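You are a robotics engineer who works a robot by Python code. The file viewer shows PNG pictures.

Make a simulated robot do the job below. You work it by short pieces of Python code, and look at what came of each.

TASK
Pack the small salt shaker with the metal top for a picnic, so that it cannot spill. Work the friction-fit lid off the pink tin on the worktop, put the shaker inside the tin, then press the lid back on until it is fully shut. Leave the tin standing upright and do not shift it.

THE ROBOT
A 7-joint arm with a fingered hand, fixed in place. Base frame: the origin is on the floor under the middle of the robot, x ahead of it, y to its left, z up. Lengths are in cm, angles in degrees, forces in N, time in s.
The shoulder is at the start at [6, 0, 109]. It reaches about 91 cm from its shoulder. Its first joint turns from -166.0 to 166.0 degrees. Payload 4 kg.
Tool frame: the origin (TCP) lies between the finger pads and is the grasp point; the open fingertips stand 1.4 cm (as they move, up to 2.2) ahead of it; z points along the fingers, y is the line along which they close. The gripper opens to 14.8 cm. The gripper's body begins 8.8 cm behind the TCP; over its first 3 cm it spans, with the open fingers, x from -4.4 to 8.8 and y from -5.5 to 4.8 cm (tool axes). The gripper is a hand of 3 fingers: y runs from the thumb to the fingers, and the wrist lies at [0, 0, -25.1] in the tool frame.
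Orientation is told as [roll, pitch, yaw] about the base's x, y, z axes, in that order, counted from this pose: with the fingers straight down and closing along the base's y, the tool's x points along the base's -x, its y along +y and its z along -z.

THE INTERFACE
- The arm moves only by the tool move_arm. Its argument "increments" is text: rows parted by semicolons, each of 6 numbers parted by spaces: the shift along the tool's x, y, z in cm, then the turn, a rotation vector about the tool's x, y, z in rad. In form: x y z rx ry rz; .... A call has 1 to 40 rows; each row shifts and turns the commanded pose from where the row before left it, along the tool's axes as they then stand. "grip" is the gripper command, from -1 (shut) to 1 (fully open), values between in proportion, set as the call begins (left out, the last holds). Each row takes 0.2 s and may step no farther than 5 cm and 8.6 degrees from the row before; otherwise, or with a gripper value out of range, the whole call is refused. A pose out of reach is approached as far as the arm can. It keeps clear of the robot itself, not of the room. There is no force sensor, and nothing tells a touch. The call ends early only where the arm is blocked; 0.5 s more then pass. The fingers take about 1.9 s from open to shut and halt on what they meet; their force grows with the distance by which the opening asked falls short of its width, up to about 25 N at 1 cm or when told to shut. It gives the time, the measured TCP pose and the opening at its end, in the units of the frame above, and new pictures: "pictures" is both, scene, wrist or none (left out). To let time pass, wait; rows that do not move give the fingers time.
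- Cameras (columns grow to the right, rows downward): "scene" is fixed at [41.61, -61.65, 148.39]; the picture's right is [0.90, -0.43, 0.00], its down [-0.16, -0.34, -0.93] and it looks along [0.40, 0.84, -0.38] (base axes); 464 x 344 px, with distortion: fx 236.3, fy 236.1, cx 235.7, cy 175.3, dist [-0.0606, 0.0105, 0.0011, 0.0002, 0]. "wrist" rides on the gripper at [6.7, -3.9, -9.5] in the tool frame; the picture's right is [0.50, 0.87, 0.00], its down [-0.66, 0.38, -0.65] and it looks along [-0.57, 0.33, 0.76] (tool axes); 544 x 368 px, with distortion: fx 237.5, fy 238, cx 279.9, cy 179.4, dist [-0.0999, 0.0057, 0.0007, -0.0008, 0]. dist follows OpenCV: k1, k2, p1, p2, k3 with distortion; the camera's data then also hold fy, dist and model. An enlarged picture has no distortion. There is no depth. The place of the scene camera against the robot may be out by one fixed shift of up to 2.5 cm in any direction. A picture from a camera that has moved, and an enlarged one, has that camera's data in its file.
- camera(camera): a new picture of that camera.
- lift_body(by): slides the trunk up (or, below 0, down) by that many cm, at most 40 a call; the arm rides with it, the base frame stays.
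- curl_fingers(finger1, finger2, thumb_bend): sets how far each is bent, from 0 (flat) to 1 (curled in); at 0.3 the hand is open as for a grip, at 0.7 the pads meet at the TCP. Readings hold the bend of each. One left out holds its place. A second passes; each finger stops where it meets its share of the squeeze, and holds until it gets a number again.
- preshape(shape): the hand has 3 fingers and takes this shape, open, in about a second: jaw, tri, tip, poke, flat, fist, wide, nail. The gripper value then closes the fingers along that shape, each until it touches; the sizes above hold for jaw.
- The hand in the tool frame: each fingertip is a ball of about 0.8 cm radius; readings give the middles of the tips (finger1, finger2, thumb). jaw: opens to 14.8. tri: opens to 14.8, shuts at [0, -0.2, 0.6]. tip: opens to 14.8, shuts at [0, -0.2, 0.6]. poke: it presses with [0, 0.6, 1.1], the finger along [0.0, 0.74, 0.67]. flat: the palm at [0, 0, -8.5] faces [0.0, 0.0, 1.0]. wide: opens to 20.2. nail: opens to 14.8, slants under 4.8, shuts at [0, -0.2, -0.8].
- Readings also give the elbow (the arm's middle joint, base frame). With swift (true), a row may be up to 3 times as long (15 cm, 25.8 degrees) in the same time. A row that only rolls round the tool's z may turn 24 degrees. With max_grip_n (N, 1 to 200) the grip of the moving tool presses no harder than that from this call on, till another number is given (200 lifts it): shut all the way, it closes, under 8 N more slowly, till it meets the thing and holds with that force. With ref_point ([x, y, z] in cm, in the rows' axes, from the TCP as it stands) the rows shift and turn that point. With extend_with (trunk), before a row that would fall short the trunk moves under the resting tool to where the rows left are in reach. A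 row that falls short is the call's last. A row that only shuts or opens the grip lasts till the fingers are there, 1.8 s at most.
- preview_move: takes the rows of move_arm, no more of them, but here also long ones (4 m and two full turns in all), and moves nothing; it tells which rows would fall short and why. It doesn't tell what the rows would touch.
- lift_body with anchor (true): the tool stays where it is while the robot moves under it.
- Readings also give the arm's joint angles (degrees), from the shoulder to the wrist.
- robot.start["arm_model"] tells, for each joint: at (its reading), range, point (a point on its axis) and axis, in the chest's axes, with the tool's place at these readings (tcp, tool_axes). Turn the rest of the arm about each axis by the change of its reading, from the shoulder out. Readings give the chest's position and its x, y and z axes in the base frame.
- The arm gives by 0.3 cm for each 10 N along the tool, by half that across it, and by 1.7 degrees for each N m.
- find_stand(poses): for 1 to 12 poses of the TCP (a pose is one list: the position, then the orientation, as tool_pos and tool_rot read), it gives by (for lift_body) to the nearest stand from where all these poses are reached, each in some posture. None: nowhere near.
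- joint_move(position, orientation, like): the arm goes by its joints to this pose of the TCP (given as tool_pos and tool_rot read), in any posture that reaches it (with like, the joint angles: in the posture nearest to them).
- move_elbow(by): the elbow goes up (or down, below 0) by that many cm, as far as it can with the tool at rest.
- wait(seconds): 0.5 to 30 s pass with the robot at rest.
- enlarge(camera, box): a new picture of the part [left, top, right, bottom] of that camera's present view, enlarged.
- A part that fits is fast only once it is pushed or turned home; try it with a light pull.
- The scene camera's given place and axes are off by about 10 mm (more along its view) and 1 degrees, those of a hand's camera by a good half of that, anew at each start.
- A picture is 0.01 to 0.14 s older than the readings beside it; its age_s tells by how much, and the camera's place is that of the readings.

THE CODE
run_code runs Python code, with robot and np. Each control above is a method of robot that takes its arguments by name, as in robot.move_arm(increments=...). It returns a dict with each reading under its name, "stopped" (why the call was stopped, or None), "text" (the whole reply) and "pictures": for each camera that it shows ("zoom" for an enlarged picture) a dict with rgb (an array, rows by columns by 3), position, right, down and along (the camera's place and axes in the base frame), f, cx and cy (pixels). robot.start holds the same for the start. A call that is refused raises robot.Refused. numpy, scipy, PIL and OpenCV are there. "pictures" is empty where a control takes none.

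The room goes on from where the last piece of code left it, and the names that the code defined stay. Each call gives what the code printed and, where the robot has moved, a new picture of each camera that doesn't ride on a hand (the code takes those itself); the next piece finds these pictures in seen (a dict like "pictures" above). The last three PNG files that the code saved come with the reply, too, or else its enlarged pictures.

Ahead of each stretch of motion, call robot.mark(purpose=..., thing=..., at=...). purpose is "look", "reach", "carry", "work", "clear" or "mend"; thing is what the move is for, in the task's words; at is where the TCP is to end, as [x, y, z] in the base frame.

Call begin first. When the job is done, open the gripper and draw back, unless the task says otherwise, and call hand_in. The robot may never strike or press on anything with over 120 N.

Request:
begin()

```text
The code runs in /workdir/runs/start0.
time: 0.0
tool_pos: [20.08, 35.13, 131.48]
tool_rot: [0.0, 0.1, 0.0]
gripper_width: 14.82
shape: jaw
bend: [0.3, 0.3, 0.3]
fingertips: [[7.06, 4.12, 0.67], [-7.23, 4.09, 0.59], [-0.05, -8.17, 0.6]]
joint angles: [-49.9, 9.7, 23.3, 60.0, -4.1, 111.0, -18.5]
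elbow: [10.93, 7.76, 141.83]
trunk travel left (down, up): [-52.5, 6.5]
chest position: [-0.0, 0.1, 108.95]
chest axes: [[1.0, 0.0, 0.0], [0.0, 1.0, -0.0001], [0.0, 0.0001, 1.0]]
at 0 s; pictures: scene
```

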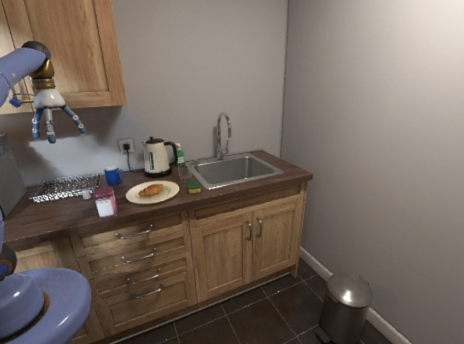

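```python
from PIL import Image
print({k:v for k,v in robot.start.items() if k not in('pictures',)})
r=robot.camera(camera='wrist')
w=r['pictures']['wrist']
print({k:v for k,v in w.items() if k!='rgb'})
Image.fromarray(w['rgb']).resize((1088,736),Image.LANCZOS).save('w0.png')
r=robot.enlarge(camera='scene',box=[60,160,160,235])
z=r['pictures']['zoom']; z0=z
print({k:v for k,v in z.items() if k!='rgb'}, z['rgb'].shape)
Image.fromarray(z['rgb']).save('z0.png')
r=robot.enlarge(camera='scene',box=[0,100,240,280])
z1=r['pictures']['zoom']
Image.fromarray(z1['rgb']).save('z1.png')
```

```text
{'stopped': None, 'text': 'time: 0.0\ntool_pos: [20.08, 35.13, 131.48]\ntool_rot: [0.0, 0.1, 0.0]\ngripper_width: 14.82\nshape: jaw\nbend: [0.3, 0.3, 0.3]\nfingertips: [[7.06, 4.12, 0.67], [-7.23, 4.09, 0.59], [-0.05, -8.17, 0.6]]\njoint angles: [-49.9, 9.7, 23.3, 60.0, -4.1, 111.0, -18.5]\nelbow: [10.93, 7.76, 141.83]\ntrunk travel left (down, up): [-52.5, 6.5]\nchest position: [-0.0, 0.1, 108.95]\nchest axes: [[1.0, 0.0, 0.0], [0.0, 1.0, -0.0001], [0.0, 0.0001, 1.0]]', 'time': 0.0, 'tool_pos': [20.08, 35.13, 131.48], 'tool_rot': [0.0, 0.1, 0.0], 'gripper_width': 14.82, 'shape': 'jaw', 'bend': [0.3, 0.3, 0.3], 'fingertips': [[7.06, 4.12, 0.67], [-7.23, 4.09, 0.59], [-0.05, -8.17, 0.6]], 'joint angles': [-49.9, 9.7, 23.3, 60.0, -4.1, 111.0, -18.5], 'elbow': [10.93, 7.76, 141.83], 'trunk travel left (down, up)': [-52.5, 6.5], 'chest position': [-0.0, 0.1, 108.95], 'chest axes': [[1.0, 0.0, 0.0], [0.0, 1.0, -0.0001], [0.0, 0.0001, 1.0]], 'arm_model': {'at': [-49.87, 9.74, 23.33, 59.98, -4.07, 110.99, -18.53], 'range': [[-164.0, 164.0], [-84.0, 118.0], [-147.0, 147.0], [2.0, 147.0], [-164.0, 164.0], [-115.0, 115.0], [-172.0, 172.0]], 'point': [[6.0, -0.01, -16.17], [6.0, -0.02, 0.02], [7.1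, 1.29, 9.97], [10.7, 7.79, 32.63], [13.61, 15.63, 39.74], [20.15, 35.08, 47.63], [20.14, 35.09, 40.63]], 'axis': [[0.0, 0.0001, -1.0], [-0.7646, 0.6445, 0.0001], [0.1091, 0.1292, 0.9856], [-0.9536, 0.2934, 0.0671], [0.2974, 0.8848, 0.3587], [-0.948, 0.3183, 0.0009], [-0.0006, 0.0008, -1.0]], 'slides': [False, False, False, False, False, False, False], 'tcp': [20.13, 35.1, 22.56], 'tool_axes': [[-1.0, 0.0006, 0.0006], [0.0006, 1.0, 0.0008], [-0.0006, 0.0008, -1.0]]}}
{'position': array([ 13.49,  31.27, 140.97]), 'right': array([-5.005e-01,  8.657e-01,  1.000e-04]), 'down': array([0.6557, 0.3789, 0.653 ]), 'along': array([ 0.5653,  0.3269, -0.7573]), 'f': 237.5, 'cx': 279.9, 'cy': 179.4, 'fy': 238.0, 'dist': array([-0.0999,  0.0057,  0.0007, -0.0008,  0.    ]), 'model': 'radial', 'age_s': 0.032}
{'position': array([ 41.61, -61.65, 148.39]), 'right': array([ 0.9017, -0.4323,  0.    ]), 'down': array([-0.1629, -0.3398, -0.9263]), 'along': array([ 0.4004,  0.8353, -0.3769]), 'f': 1034.8, 'cx': 797.6, 'cy': 73.6, 'age_s': 0.042} (348, 464, 3)
at 0 s; pictures: w0.png, z0.png, z1.png
```

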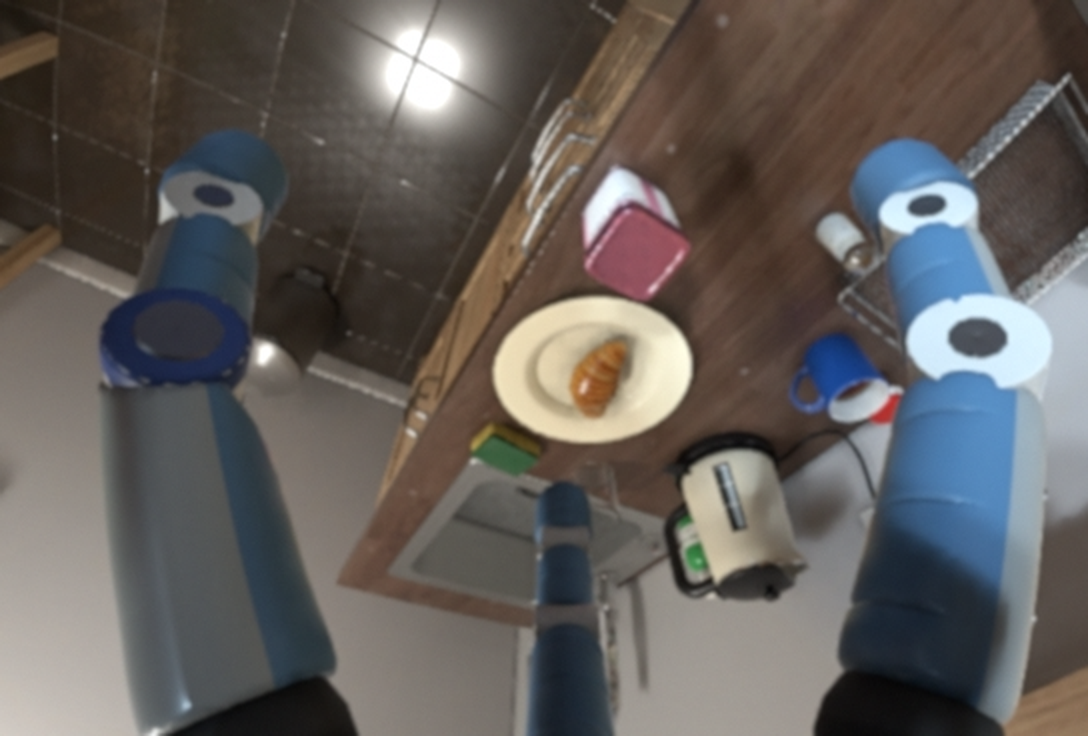

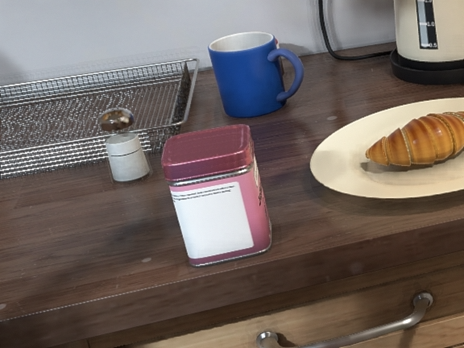

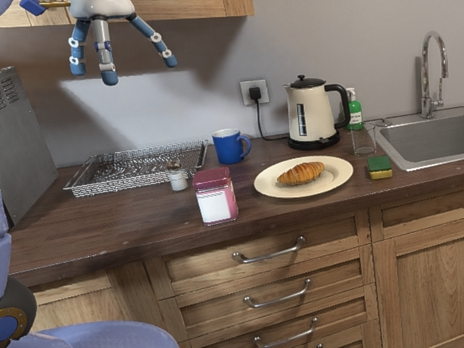

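```python
def zoom(cam,box,name,scale=2):
    r=robot.enlarge(camera=cam,box=box)
    z=r['pictures']['zoom']
    im=Image.fromarray(z['rgb'])
    im.resize((im.width*scale,im.height*scale),Image.BICUBIC).save(name)
    z['scale']=scale
    print(name,{k:(np.round(v,4) if not isinstance(v,str) else v) for k,v in z.items() if k!='rgb'}, z['rgb'].shape)
    return z
sA=zoom('scene',[72,178,132,223],'sA.png')
wA=zoom('wrist',[270,75,390,156],'wA.png')
wB=zoom('wrist',[370,85,470,153],'wB.png')
```

```text
sA.png {'position': array([ 41.61, -61.65, 148.39]), 'right': array([ 0.9017, -0.4323,  0.    ]), 'down': array([-0.1629, -0.3398, -0.9263]), 'along': array([ 0.4004,  0.8353, -0.3769]), 'f': np.float64(1716.1), 'cx': np.float64(1226.2), 'cy': np.float64(-14.1), 'age_s': np.float64(0.042), 'scale': np.int64(2)} (348, 464, 3)
wA.png {'position': array([ 13.49,  31.27, 140.97]), 'right': array([-5.005e-01,  8.657e-01,  1.000e-04]), 'down': array([0.6557, 0.3789, 0.653 ]), 'along': array([ 0.5653,  0.3269, -0.7573]), 'f': np.float64(1027.6), 'cx': np.float64(44.1), 'cy': np.float64(472.1), 'age_s': np.float64(0.032), 'scale': np.int64(2)} (371, 544, 3)
wB.png {'position': array([ 13.49,  31.27, 140.97]), 'right': array([-5.005e-01,  8.657e-01,  1.000e-04]), 'down': array([0.6557, 0.3789, 0.653 ]), 'along': array([ 0.5653,  0.3269, -0.7573]), 'f': np.float64(1092.6), 'cx': np.float64(-421.9), 'cy': np.float64(486.6), 'age_s': np.float64(0.032), 'scale': np.int64(2)} (371, 544, 3)
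at 0 s; pictures: sA.png, wA.png, wB.png
```

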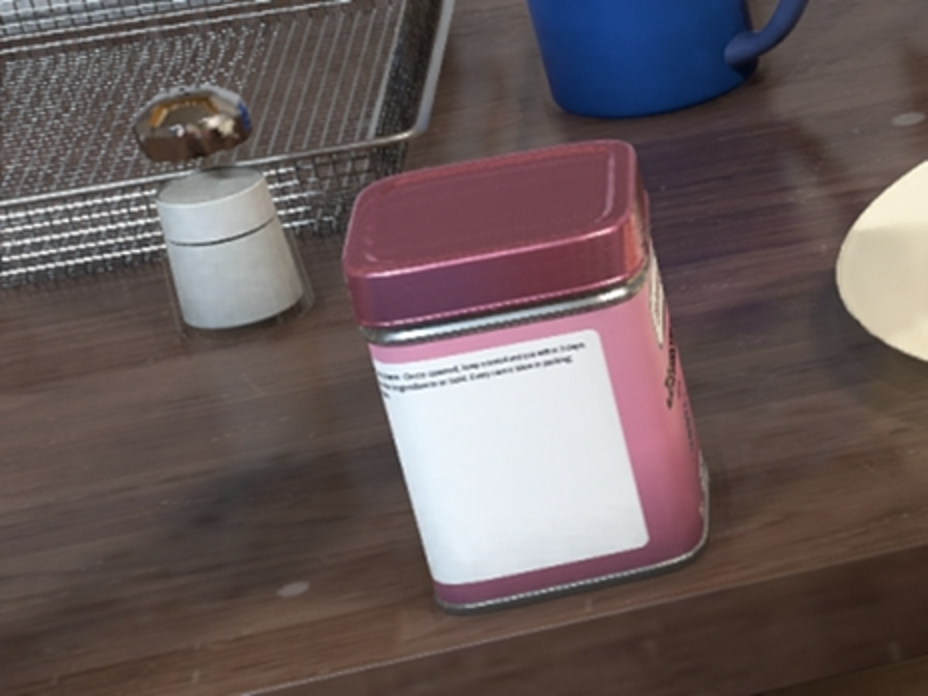

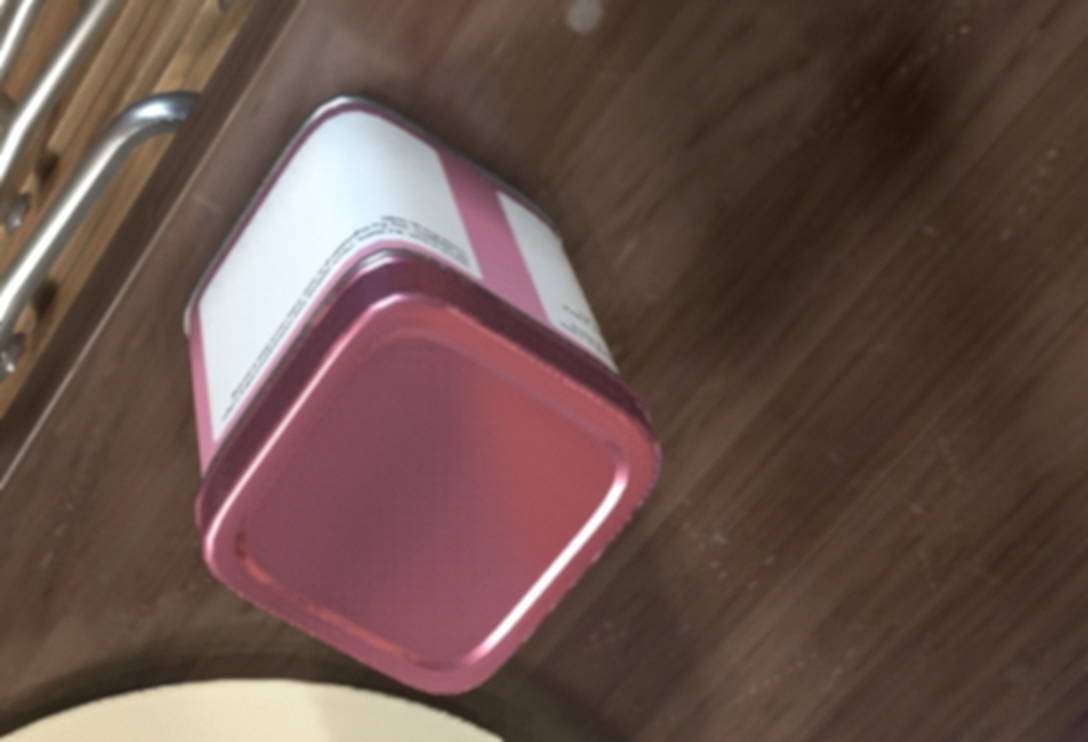

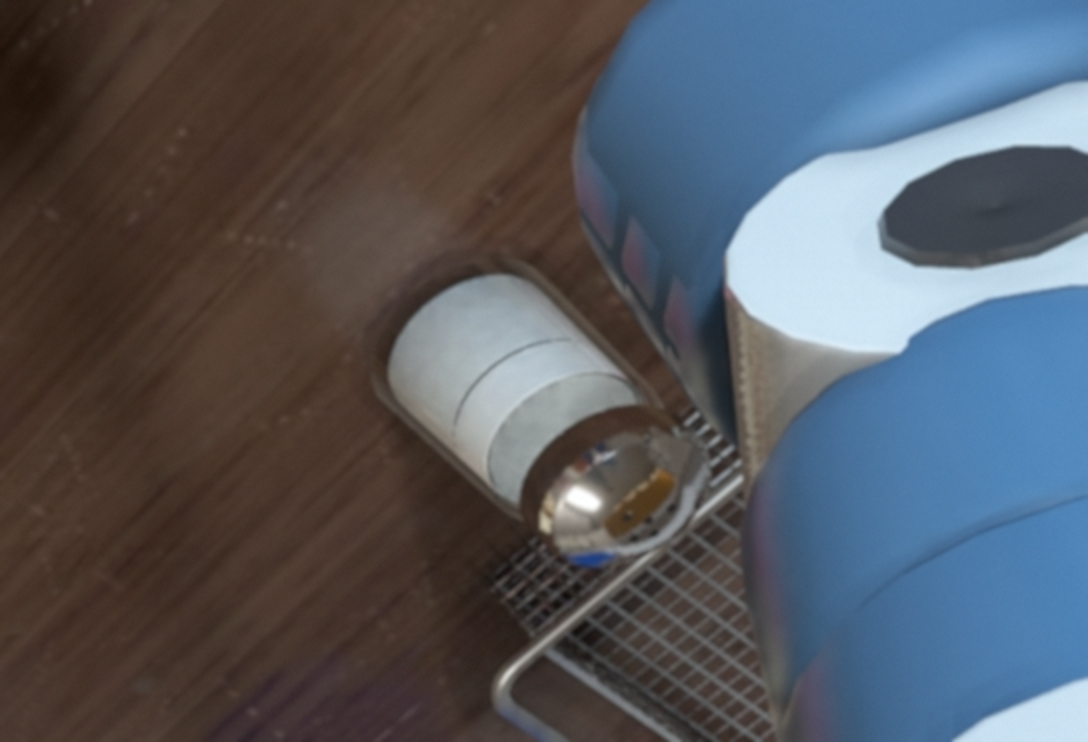

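```python
import cv2
from scipy.spatial.transform import Rotation as Rot
from scipy.optimize import least_squares
def ray(c,u,v):
    s=c.get('scale',1)
    u=(u+0.5)/s-0.5; v=(v+0.5)/s-0.5
    if 'dist' in c:
        K=np.array([[c['f'],0,c['cx']],[0,c['fy'],c['cy']],[0,0,1]])
        x,y=cv2.undistortPointsIter(np.array([[[u,v]]],float),K,c['dist'],None,None,(3,100,1e-9))[0,0]
    else:
        x=(u-c['cx'])/c['f']; y=(v-c['cy'])/c['f']
    d=c['along']+x*c['right']+y*c['down']
    return np.array(c['position'],float),d/np.linalg.norm(d)
def proj(c,P):
    P=np.atleast_2d(P)-c['position']
    x=P@c['right']/(P@c['along']); y=P@c['down']/(P@c['along'])
    if 'dist' in c:
        k1,k2,p1,p2,k3=c['dist']; r2=x*x+y*y
        k=1+k1*r2+k2*r2*r2
        x,y=x*k+2*p1*x*y+p2*(r2+2*x*x), y*k+p1*(r2+2*y*y)+2*p2*x*y
    s=c.get('scale',1)
    return np.stack([(x*c['f']+c['cx']+0.5)*s-0.5,(y*c.get('fy',c['f'])+c['cy']+0.5)*s-0.5],1)
def tri(*rs):
    A=np.zeros((3,3));b=np.zeros(3)
    for o,d in rs:
        M=np.eye(3)-np.outer(d,d);A+=M;b+=M@o
    P=np.linalg.solve(A,b)
    return np.round(P,2),[round(float(np.linalg.norm(np.cross(P-o,d))),2) for o,d in rs]
def onz(c,u,v,z):
    o,d=ray(c,u,v); return o+d*(z-o[2])/d[2]
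w0=dict(w);w0['scale']=2
print('spot1',tri(ray(sA,293,589),ray(wA,585,14)))
print('spot2',tri(ray(sA,908,119),ray(w0,744,371)))
print('lid ctr',tri(ray(sA,492,205),ray(wA,432,492)))
print('shaker top',tri(ray(sA,190,98),ray(wB,635,505)))
print('rack corner',tri(ray(sA,418,130),ray(wB,500,690)))
print('label corner',tri(ray(sA,648,545),ray(wA,197,308)))
sB=zoom('scene',[30,160,190,280],'sB.png')
wC=zoom('wrist',[230,0,544,212],'wC.png')
```

```text
spot1 (array([20.7 , 48.63, 91.03]), [0.22, 0.22])
spot2 (array([39.66, 76.92, 91.3 ]), [0.35, 0.35])
lid ctr (array([ 28.24,  47.96, 102.67]), [0.4, 0.4])
shaker top (array([17.67, 69.78, 99.55]), [0.22, 0.22])
rack corner (array([23.24, 76.11, 94.54]), [0.26, 0.26])
label corner (array([30.76, 44.31, 92.28]), [0.23, 0.23])
sB.png {'position': array([ 41.61, -61.65, 148.39]), 'right': array([ 0.9017, -0.4323,  0.    ]), 'down': array([-0.1629, -0.3398, -0.9263]), 'along': array([ 0.4004,  0.8353, -0.3769]), 'f': np.float64(640.5), 'cx': np.float64(588.0), 'cy': np.float64(46.5), 'age_s': np.float64(0.042), 'scale': np.int64(2)} (348, 464, 3)
wC.png {'position': array([ 13.49,  31.27, 140.97]), 'right': array([-5.005e-01,  8.657e-01,  1.000e-04]), 'down': array([0.6557, 0.3789, 0.653 ]), 'along': array([ 0.5653,  0.3269, -0.7573]), 'f': np.float64(302.8), 'cx': np.float64(68.5), 'cy': np.float64(322.1), 'age_s': np.float64(0.032), 'scale': np.int64(2)} (371, 544, 3)
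at 0 s; pictures: sB.png, wC.png
```

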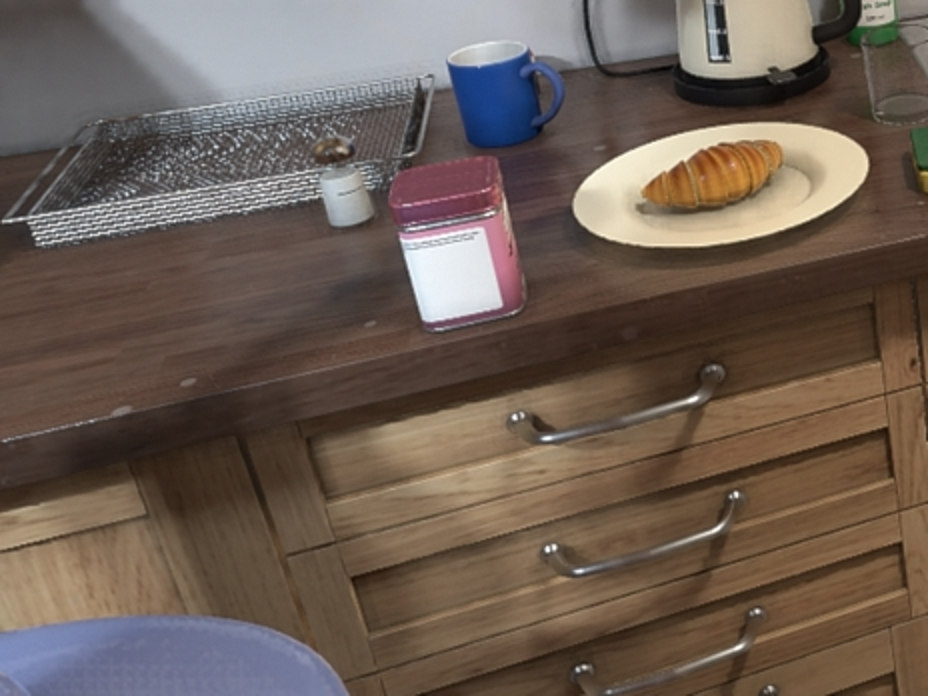

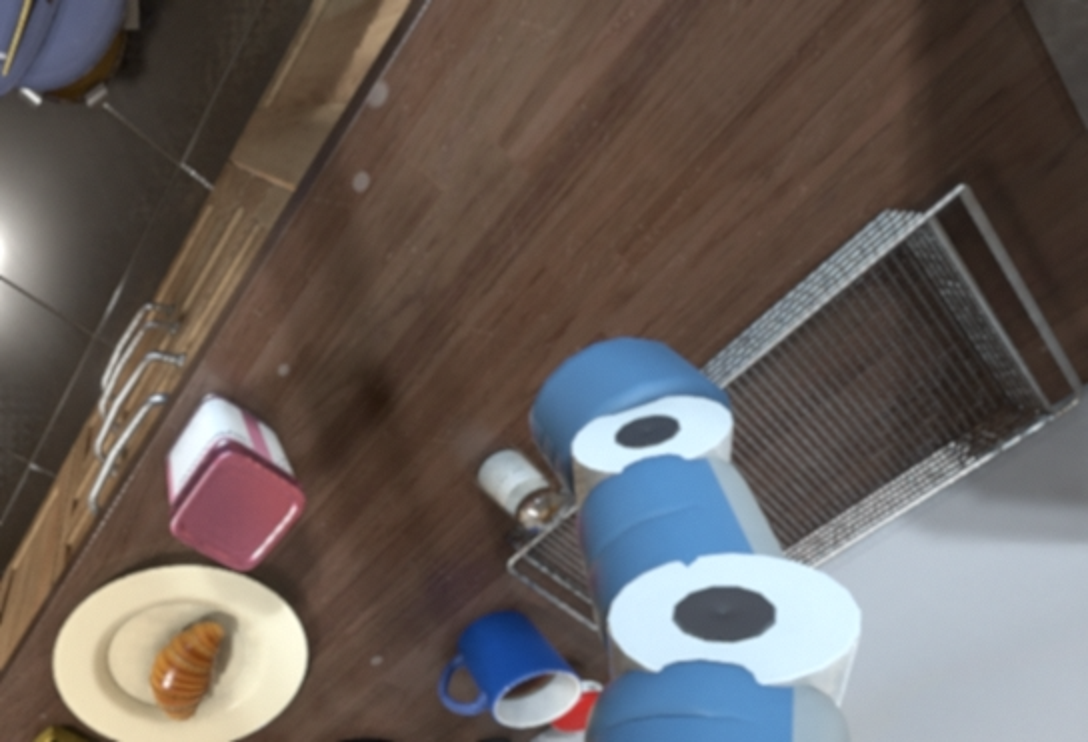

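```python
from PIL import ImageDraw
def rsq(cx,cy,yaw,a,b,r,z,n=10):
    pts=[]
    for k,(sx,sy) in enumerate([(1,1),(-1,1),(-1,-1),(1,-1)]):
        for t in np.linspace(k*np.pi/2,(k+1)*np.pi/2,n):
            pts.append([sx*(a-r)+r*np.cos(t),sy*(b-r)+r*np.sin(t)])
    pts=np.array(pts+[pts[0]]);c,s=np.cos(np.radians(yaw)),np.sin(np.radians(yaw))
    return np.c_[cx+c*pts[:,0]-s*pts[:,1],cy+s*pts[:,0]+c*pts[:,1],np.full(len(pts),z)]
def sdf(P,cx,cy,yaw,a,b,r):
    c,s=np.cos(np.radians(yaw)),np.sin(np.radians(yaw))
    x=c*(P[:,0]-cx)+s*(P[:,1]-cy); y=-s*(P[:,0]-cx)+c*(P[:,1]-cy)
    q=np.c_[abs(x)-(a-r),abs(y)-(b-r)]
    return np.linalg.norm(np.maximum(q,0),axis=1)+np.minimum(q.max(1),0)-r
def over(c,curves,name,cols=None):
    s=c.get('scale',1)
    im=Image.fromarray(c['rgb']); im=im.resize((im.width*s,im.height*s),Image.BICUBIC); d=ImageDraw.Draw(im)
    for i,cv in enumerate(curves):
        p=proj(c,cv); d.line([tuple(x) for x in p],fill=(cols[i] if cols else (0,255,0)),width=1)
    im.save(name)
ptsW=[(225,589),(300,630),(400,680),(445,694),(480,681),(560,594),(640,505),(660,462),(640,425),(540,362),(440,303),(395,295),(355,325),(290,415),(225,515),(204,555)]
for z in (102,102.7):
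    P=np.array([onz(wA,u,v,z) for u,v in ptsW])
    f=least_squares(lambda p:sdf(P,*p),[28,48,0,3.8,3.8,1.2]); print(z,f.x.round(2),abs(f.fun).max())
ptsS=[(343,262),(350,222),(362,190),(400,174),(500,155),(600,139),(630,146),(636,180),(630,215),(600,235),(500,257),(400,276),(360,276)]
for z in (102,102.7):
    P=np.array([onz(sA,u,v,z) for u,v in ptsS])
    f=least_squares(lambda p:sdf(P,*p),[28,48,0,3.8,3.8,1.2]); print(z,f.x.round(2),abs(f.fun).max())
pb=[(185,322),(225,250),(280,160),(320,108),(350,96),(400,118),(480,168),(545,215)]
P=np.array([onz(wA,u,v,91) for u,v in pb]); f=least_squares(lambda p:sdf(P,*p,3.8,3.8,1.3),[28,48,0]); print('base',f.x.round(2),abs(f.fun).max())
for a,b in [((188,382),(361,181)),((122,411),(377,94)),((371,323),(283,370)),((432,76),(432,76))][:3]:
    print(tri(ray(sB,*a),ray(wC,*b)))
print('edge',onz(wC,425,5,91),onz(wC,100,530,91),onz(wC,5,670,91))
sC=zoom('scene',[0,40,140,145],'sC.png')
wD=zoom('wrist',[424,287,544,368],'wD.png')
```

```text
102 [28.45 48.23 -0.58  3.8   3.71  1.2 ] 0.07955461028497623
102.7 [28.18 47.92 -0.58  3.73  3.65  1.17] 0.07812569205567987
102 [28.37 50.04  1.48  3.89  4.04  1.79] 0.10888354909460007
102.7 [28.57 48.36  1.48  3.83  3.98  1.77] 0.10724149658869919
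base [28.37 48.13 -0.86] 0.06792322467317802
(array([ 8.84, 45.5 , 90.93]), [0.19, 0.19])
(array([ 5.17, 43.36, 90.85]), [0.17, 0.17])
(array([20.73, 48.55, 91.11]), [0.26, 0.26])
edge [ 0.88799899 42.9298533  91.        ] [40.26801197 42.70096594 91.        ] [61.55415647 41.76457953 91.        ]
sC.png {'position': array([ 41.61, -61.65, 148.39]), 'right': array([ 0.9017, -0.4323,  0.    ]), 'down': array([-0.1629, -0.3398, -0.9263]), 'along': array([ 0.4004,  0.8353, -0.3769]), 'f': np.float64(699.5), 'cx': np.float64(750.4), 'cy': np.float64(435.5), 'age_s': np.float64(0.042), 'scale': np.int64(2)} (348, 464, 3)
wD.png {'position': array([ 13.49,  31.27, 140.97]), 'right': array([-5.005e-01,  8.657e-01,  1.000e-04]), 'down': array([0.6557, 0.3789, 0.653 ]), 'along': array([ 0.5653,  0.3269, -0.7573]), 'f': np.float64(578.4), 'cx': np.float64(-374.3), 'cy': np.float64(-278.8), 'age_s': np.float64(0.032), 'scale': np.int64(2)} (371, 544, 3)
at 0 s; pictures: sC.png, wD.png
```

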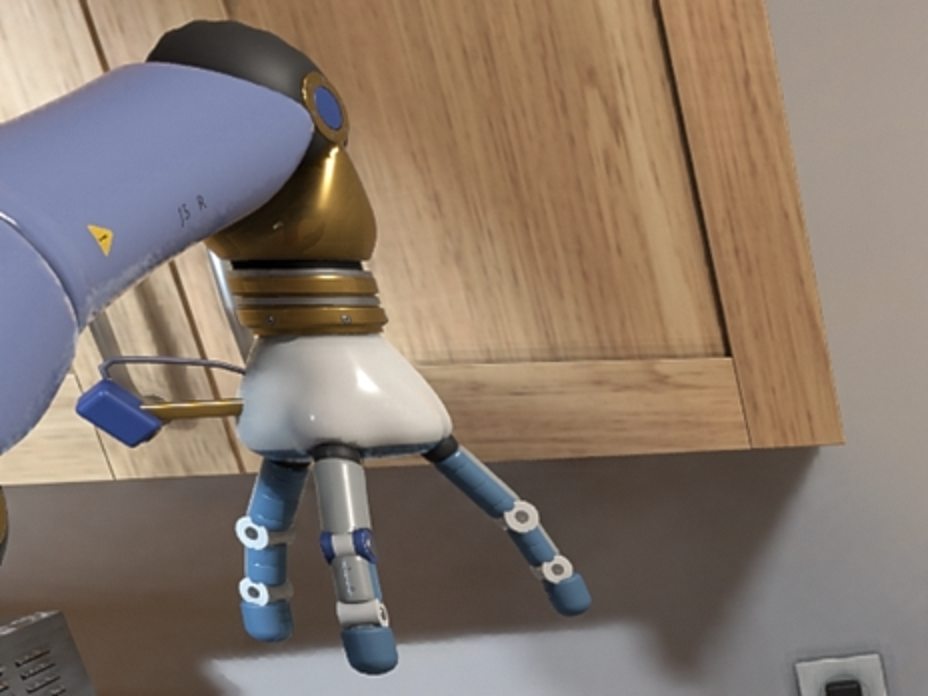

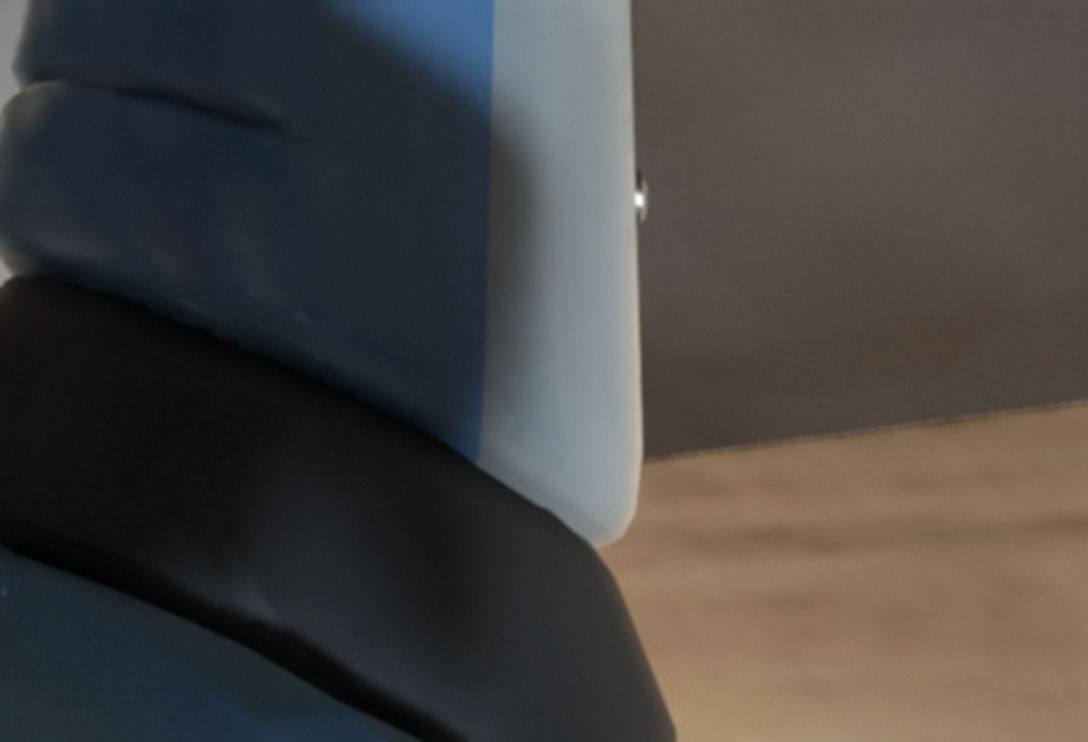

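```python
o1,a=ray(sC,845,443);_,b=ray(sC,10,486);n1=np.cross(a,b)
for uv in [(650,462),(1085,403)]:
    o,d=ray(wD,*uv); t=(o1-o)@n1/(d@n1); print('cab edge',o+t*d)
R0=np.diag([-1.,1,-1])
def Rof(rpy): return Rot.from_euler('xyz',rpy,degrees=True).as_matrix()@R0
st=robot.start
tips=np.array(st['tool_pos'])+np.array(st['fingertips'])@Rof(st['tool_rot']).T
print(tips,proj(sC,tips))
print(proj(w0,tips))
sD=zoom('scene',[25,95,95,148],'sD.png')
print(proj(sD,tips))
sE=zoom('scene',[0,30,200,180],'sE.png')
```

```text
cab edge [ 20.12048419  52.30544663 138.72829291]
cab edge [ 17.04607692  53.89666132 138.5515841 ]
[[ 13.01884138  39.25       130.82232304]
 [ 27.30895924  39.22       130.87738217]
 [ 20.12895273  26.96       130.87991365]] [[279.34984892 636.34616252]
 [572.7861372  613.09914377]
 [380.85699059 669.64112493]]
[[876.39662117 185.91463434]
 [559.34996657 502.62654206]
 [245.21361304 186.50474308]]
sD.png {'position': array([ 41.61, -61.65, 148.39]), 'right': array([ 0.9017, -0.4323,  0.    ]), 'down': array([-0.1629, -0.3398, -0.9263]), 'along': array([ 0.4004,  0.8353, -0.3769]), 'f': np.float64(1398.2), 'cx': np.float64(1315.5), 'cy': np.float64(508.4), 'age_s': np.float64(0.042), 'scale': np.int64(2)} (348, 464, 3)
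[[188.99721052 547.26126438]
 [775.5341916  500.79381389]
 [391.89540278 613.81311061]]
sE.png {'position': array([ 41.61, -61.65, 148.39]), 'right': array([ 0.9017, -0.4323,  0.    ]), 'down': array([-0.1629, -0.3398, -0.9263]), 'along': array([ 0.4004,  0.8353, -0.3769]), 'f': np.float64(502.2), 'cx': np.float64(539.9), 'cy': np.float64(335.9), 'age_s': np.float64(0.042), 'scale': np.int64(2)} (348, 464, 3)
at 0 s; pictures: sD.png, sE.png
```

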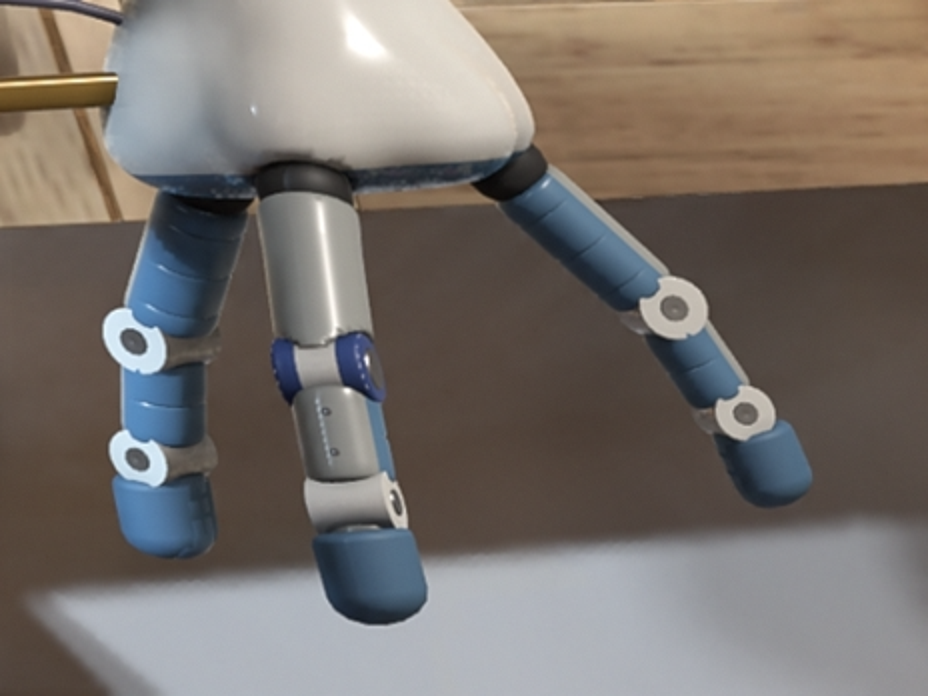

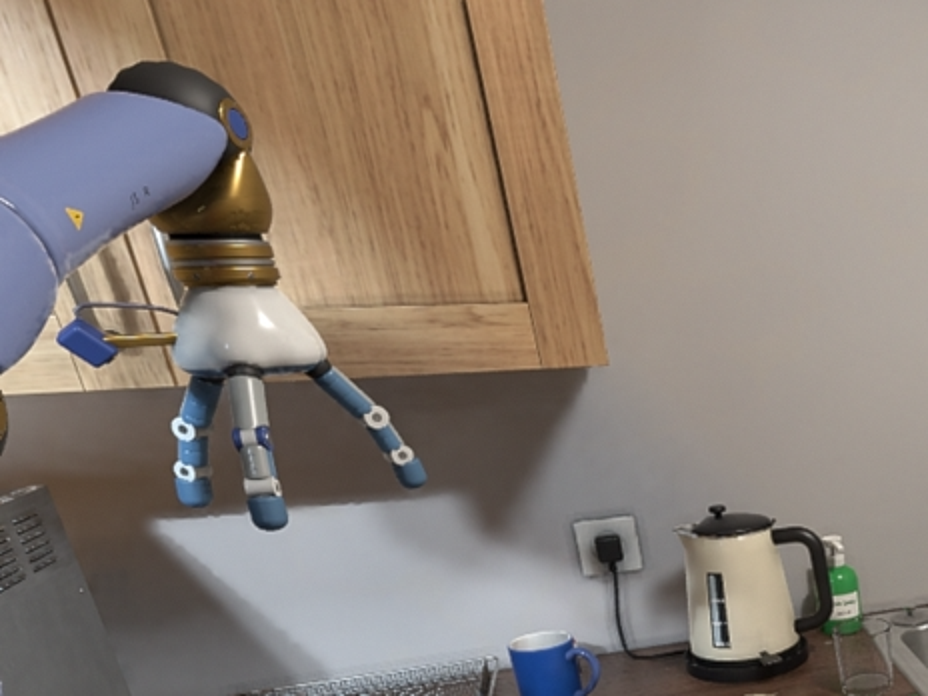

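```python
from scipy.spatial.transform import Slerp
cur={'p':np.array(st['tool_pos'],float),'R':Rof([0,0,0])}
def rpy(R): return Rot.from_matrix(R@R0).as_euler('xyz',degrees=True)
def rows_from(poses,p=None,R=None):
    p=cur['p'] if p is None else p; R=cur['R'] if R is None else R
    out=[]
    for q,S in poses:
        d=R.T@(np.array(q)-p); rv=Rot.from_matrix(R.T@S).as_rotvec()
        out.append(' '.join('%.4f'%x for x in d)+' '+' '.join('%.5f'%x for x in rv)); p=np.array(q,float);R=S
    return '; '.join(out)
def path(wps,step=3.5,astep=6.5,blend=3.0,ease=True,n=None):
    P=[cur['p']]+[np.array(w[0],float) for w in wps]; Rs=[cur['R']]+[w[1] for w in wps]
    L=[max(np.linalg.norm(P[i+1]-P[i]),np.degrees(Rot.from_matrix(Rs[i].T@Rs[i+1]).magnitude())*step/astep,1e-6) for i in range(len(wps))]
    S=np.r_[0,np.cumsum(L)]; sl=Slerp(S,Rot.from_matrix(np.array(Rs))); P=np.array(P)
    def at(s):
        h=min(blend,s,S[-1]-s); ss=np.clip(s+np.linspace(-h,h,15),0,S[-1])
        return np.array([np.interp(ss,S,P[:,k]).mean() for k in range(3)]), sl(ss).mean().as_matrix()
    if n is None: n=max(1,int(np.ceil(S[-1]/step))+(2 if ease else 0))
    v=np.ones(n)
    if ease and n>=3:
        v=np.minimum(1,np.minimum((np.arange(n)+0.8)/2,(n-np.arange(n)-0.3)/2.2))
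    s=np.cumsum(v)/v.sum()*S[-1]
    return [at(min(x,S[-1])) for x in s]
log=[]
def show(r):
    print({k:r.get(k) for k in ['time','tool_pos','tool_rot','gripper_width','bend','fingertips','joint angles','elbow','chest position','stopped']})
def go(poses,**kw):
    r=robot.move_arm(increments=rows_from(poses),**kw)
    cur['p'],cur['R']=np.array(poses[-1][0],float),poses[-1][1]
    show(r); print('cmd',cur['p'].round(2),rpy(cur['R']).round(1),'err',(np.array(r['tool_pos'])-cur['p']).round(2))
    log.append(r); return r
def gripval(width): return 2*width/14.8-1
print(robot.preview_move(increments=rows_from([([28.4,48.7,112],Rof([0,0,-0.6])),([28.4,48.7,101],Rof([0,0,-0.6]))]))['text'])
for t in (0,10,14,16,18,22):
    print(t,robot.find_stand(poses=[[17.7,70.5,97.5,t,0,-10]])['text'])
```

```text
every row is in reach
fingertips at the last pose, as now bent (base frame): [[21.4, 52.9, 100.5], [35.6, 52.7, 100.5], [28.3, 40.5, 100.5]]
0 by: None
10 by: None
14 by: None
16 by: None
18 by: None
22 by: None
at 0 s; pictures: scene
```

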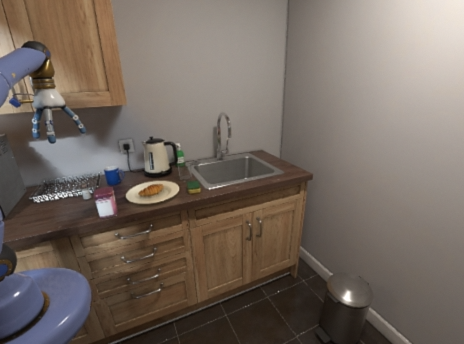

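```python
for t in (22,26,30,35,45,60):
    print(t,robot.find_stand(poses=[[17.7,70.5,97.5,t,0,-10]])['text'])
for t in (0,14,18,22,26,30):
    print(t,robot.preview_move(increments=rows_from([([20,48,112],Rof([0,0,-5])),([17.7,70.5,97.5],Rof([t,0,-10]))]))['text'])
am=st['arm_model'];pt=np.array(am['point']);print(np.linalg.norm(pt[3]-pt[1]),np.linalg.norm(pt[5]-pt[3]))
```

```text
22 by: None
26 by: 0.0
30 by: 0.0
35 by: 0.0
45 by: 0.0
60 by: 0.0
0 would fall short: row 2 (row 2: the arm is stretched; short by 9.5 cm and 2.0 degrees; no clear posture reaches the last pose from here; it does with the tool turned by [30.0, -5.0, 0.0] degrees about the base axes; with extend_with the robot looks for a place from which the rows are in reach)
fingertips at the last pose, as now bent (base frame): [[11.5, 75.8, 97.0], [25.5, 73.3, 97.0], [16.3, 62.4, 97.0]]
14 every row is in reach
fingertips at the last pose, as now bent (base frame): [[11.5, 75.8, 98.0], [25.5, 73.3, 98.0], [16.4, 62.8, 95.0]]
18 every row is in reach
fingertips at the last pose, as now bent (base frame): [[11.5, 75.8, 98.3], [25.5, 73.3, 98.3], [16.4, 63.0, 94.5]]
22 every row is in reach
fingertips at the last pose, as now bent (base frame): [[11.5, 75.7, 98.6], [25.4, 73.2, 98.6], [16.5, 63.3, 93.9]]
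26 every row is in reach
fingertips at the last pose, as now bent (base frame): [[11.4, 75.6, 98.8], [25.4, 73.2, 98.8], [16.5, 63.5, 93.4]]
30 every row is in reach
fingertips at the last pose, as now bent (base frame): [[11.4, 75.5, 99.1], [25.4, 73.1, 99.1], [16.6, 63.8, 93.0]]
33.85997932663279 32.54299617429225
at 0 s; pictures: scene
```

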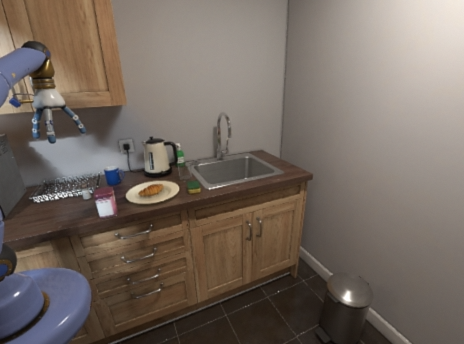

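```python
robot.mark(purpose='reach',thing='lid of the pink tin',at=[28.35,48.7,101.8])
r=go(path([([27.2,46.5,116],Rof([0,0,-0.6])),([28.35,48.7,108.5],Rof([0,0,-0.6]))]),grip=gripval(12.0),pictures='both')
w1=r['pictures']['wrist'];w1['scale']=2; r1=r
Image.fromarray(w1['rgb']).resize((1088,736),Image.LANCZOS).save('w1.png')
print(proj(w1,[28.3,48.1,102])/2)
def zoom_at(cam,full,P,wpx,name,scale=2):
    f=dict(full);f['scale']=1
    u,v=proj(f,P)[0]; H,W=full['rgb'].shape[:2]; h=wpx*H/W
    l=int(np.clip(u-wpx/2,0,W-wpx)); t=int(np.clip(v-h/2,0,H-h))
    return zoom(cam,[l,t,l+int(wpx),t+int(h)],name,scale)
sfull=r['pictures']['scene']
w1z=zoom_at('wrist',w1,[28.3,48.1,101],240,'w1z.png')
s1z=zoom_at('scene',sfull,[28.3,48.1,103.5],80,'s1z.png')
```

```text
{'time': 3.2, 'tool_pos': [28.46, 48.76, 108.58], 'tool_rot': [0.1, 0.0, -0.6], 'gripper_width': 11.94, 'bend': [0.38, 0.38, 0.38], 'fingertips': [[5.94, 3.42, 0.61], [-5.88, 3.45, 0.62], [0.08, -6.8, 0.55]], 'joint angles': [-52.6, 33.5, 21.4, 67.7, -11.8, 80.8, -16.9], 'elbow': [17.82, 17.97, 135.36], 'chest position': [-0.0, 0.1, 108.95], 'stopped': None}
cmd [ 28.35  48.7  108.5 ] [ 0.   0.  -0.6] err [0.11 0.06 0.08]
[[274.97876723 113.07227909]]
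w1z.png {'position': array([ 21.63,  44.71, 117.92]), 'right': array([-0.493 ,  0.8701,  0.002 ]), 'down': array([0.6582, 0.3714, 0.6548]), 'along': array([ 0.569 ,  0.3241, -0.7557]), 'f': np.float64(497.2), 'cx': np.float64(285.5), 'cy': np.float64(352.6), 'age_s': np.float64(0.048), 'scale': np.int64(2)} (371, 544, 3)
s1z.png {'position': array([ 41.61, -61.65, 148.39]), 'right': array([ 0.9017, -0.4323,  0.    ]), 'down': array([-0.1629, -0.3398, -0.9263]), 'along': array([ 0.4004,  0.8353, -0.3769]), 'f': np.float64(1288.4), 'cx': np.float64(979.9), 'cy': np.float64(94.5), 'age_s': np.float64(0.058), 'scale': np.int64(2)} (348, 464, 3)
at 3 s; pictures: scene, w1.png, w1z.png, s1z.png
```

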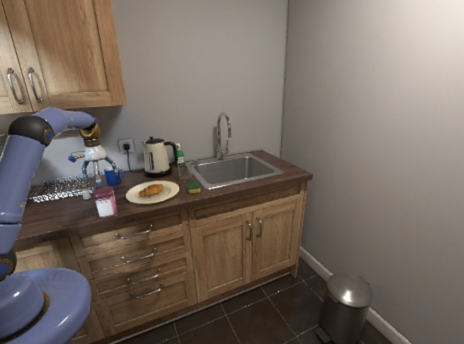

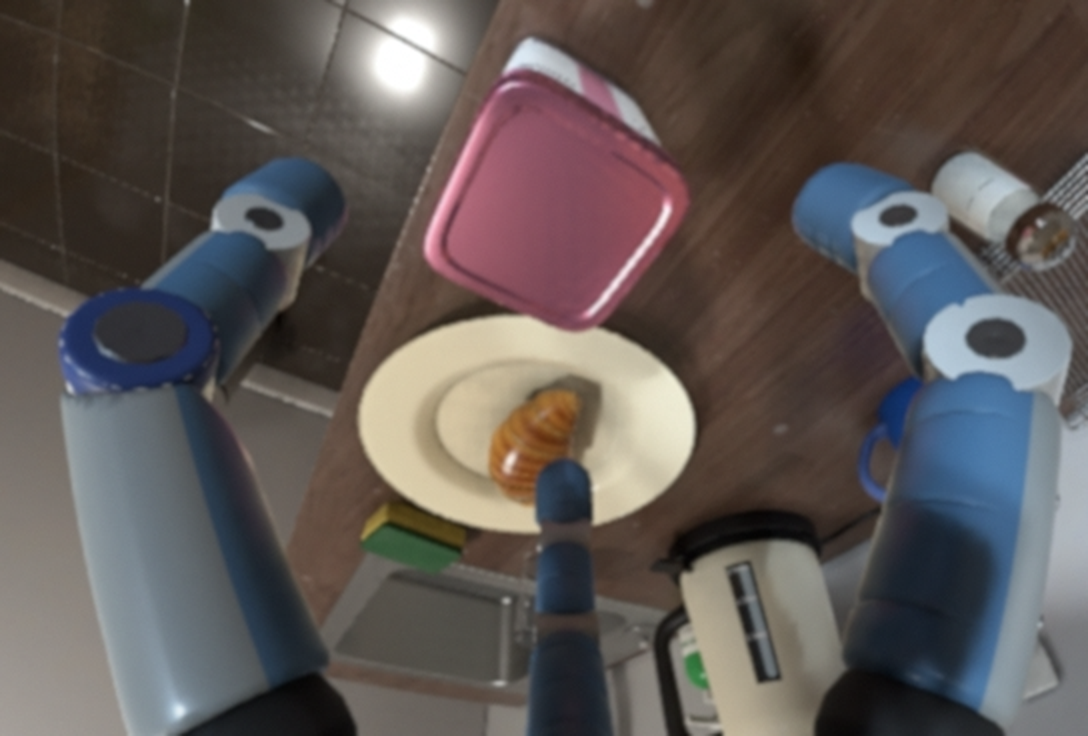

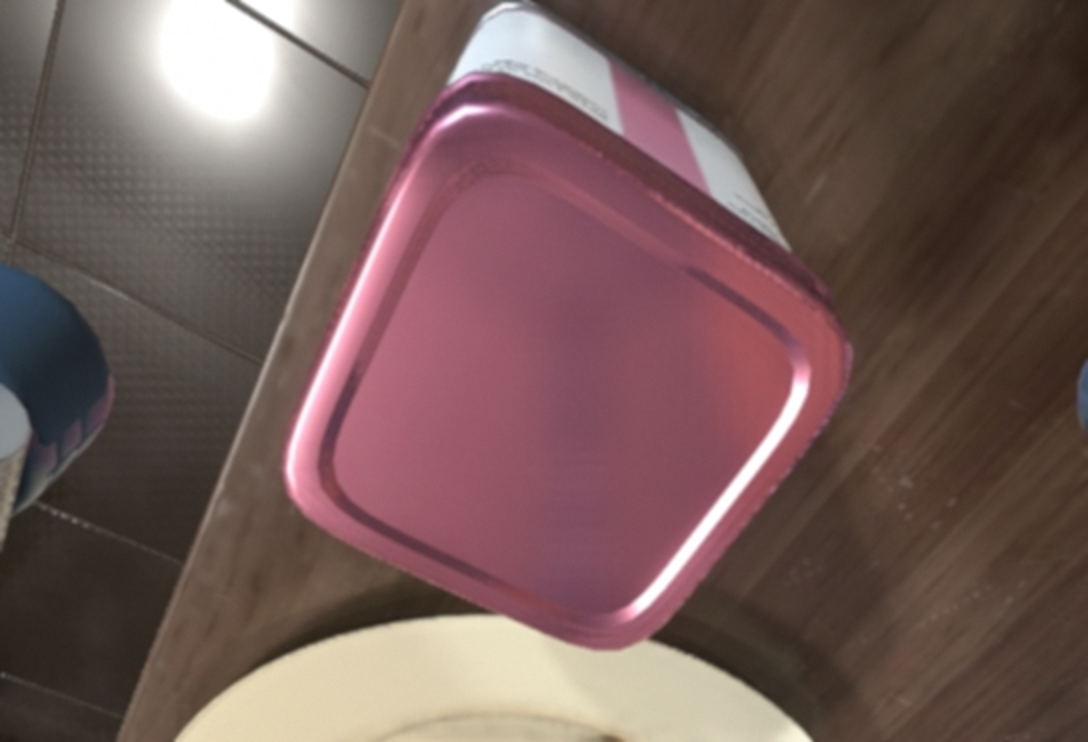

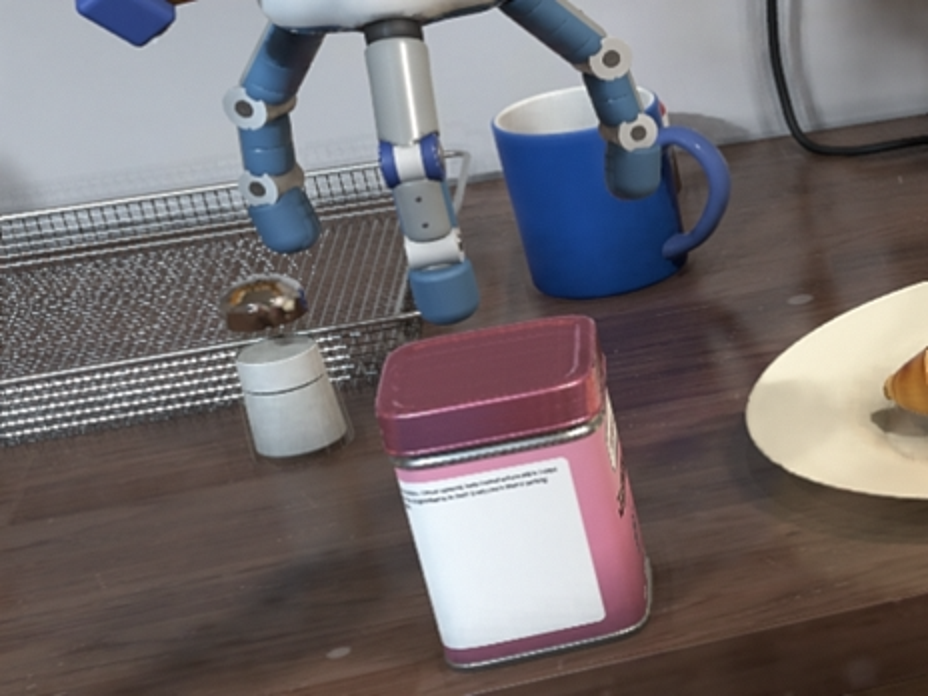

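```python
def tipsof(r): return np.array(r['tool_pos'])+np.array(r['fingertips'])@Rof(r['tool_rot']).T
print(proj(w1,tipsof(r1)),proj(s1z,tipsof(r1)))
w1a=zoom('wrist',[272,0,544,184],'w1a.png')
w1b=zoom('wrist',[424,50,544,150],'w1b.png')
w1c=zoom('wrist',[80,50,340,280],'w1c.png')
print(proj(w1a,tipsof(r1)),proj(w1c,tipsof(r1)))
```

```text
[[823.79184826 224.51386578]
 [564.92086392 486.80188454]
 [309.30125731 222.42997818]] [[294.47747872 235.61256581]
 [623.41855882 188.40043274]
 [443.00627513 305.88655185]]
w1a.png {'position': array([ 21.63,  44.71, 117.92]), 'right': array([-0.493 ,  0.8701,  0.002 ]), 'down': array([0.6582, 0.3714, 0.6548]), 'along': array([ 0.569 ,  0.3241, -0.7557]), 'f': np.float64(339.2), 'cx': np.float64(11.8), 'cy': np.float64(362.3), 'age_s': np.float64(0.048), 'scale': np.int64(2)} (371, 544, 3)
w1b.png {'position': array([ 21.63,  44.71, 117.92]), 'right': array([-0.493 ,  0.8701,  0.002 ]), 'down': array([0.6582, 0.3714, 0.6548]), 'along': array([ 0.569 ,  0.3241, -0.7557]), 'f': np.float64(652.6), 'cx': np.float64(-400.3), 'cy': np.float64(455.6), 'age_s': np.float64(0.048), 'scale': np.int64(2)} (371, 544, 3)
w1c.png {'position': array([ 21.63,  44.71, 117.92]), 'right': array([-0.493 ,  0.8701,  0.002 ]), 'down': array([0.6582, 0.3714, 0.6548]), 'along': array([ 0.569 ,  0.3241, -0.7557]), 'f': np.float64(341.5), 'cx': np.float64(389.7), 'cy': np.float64(210.9), 'age_s': np.float64(0.048), 'scale': np.int64(2)} (371, 544, 3)
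[[ 417.43088441  524.23135436]
 [  30.78509531  908.04147228]
 [-348.20077366  522.19764016]] [[1175.89792755  220.06933229]
 [ 786.63042467  606.48193627]
 [ 405.07478124  218.02182817]]
at 3 s; pictures: w1a.png, w1b.png, w1c.png
```

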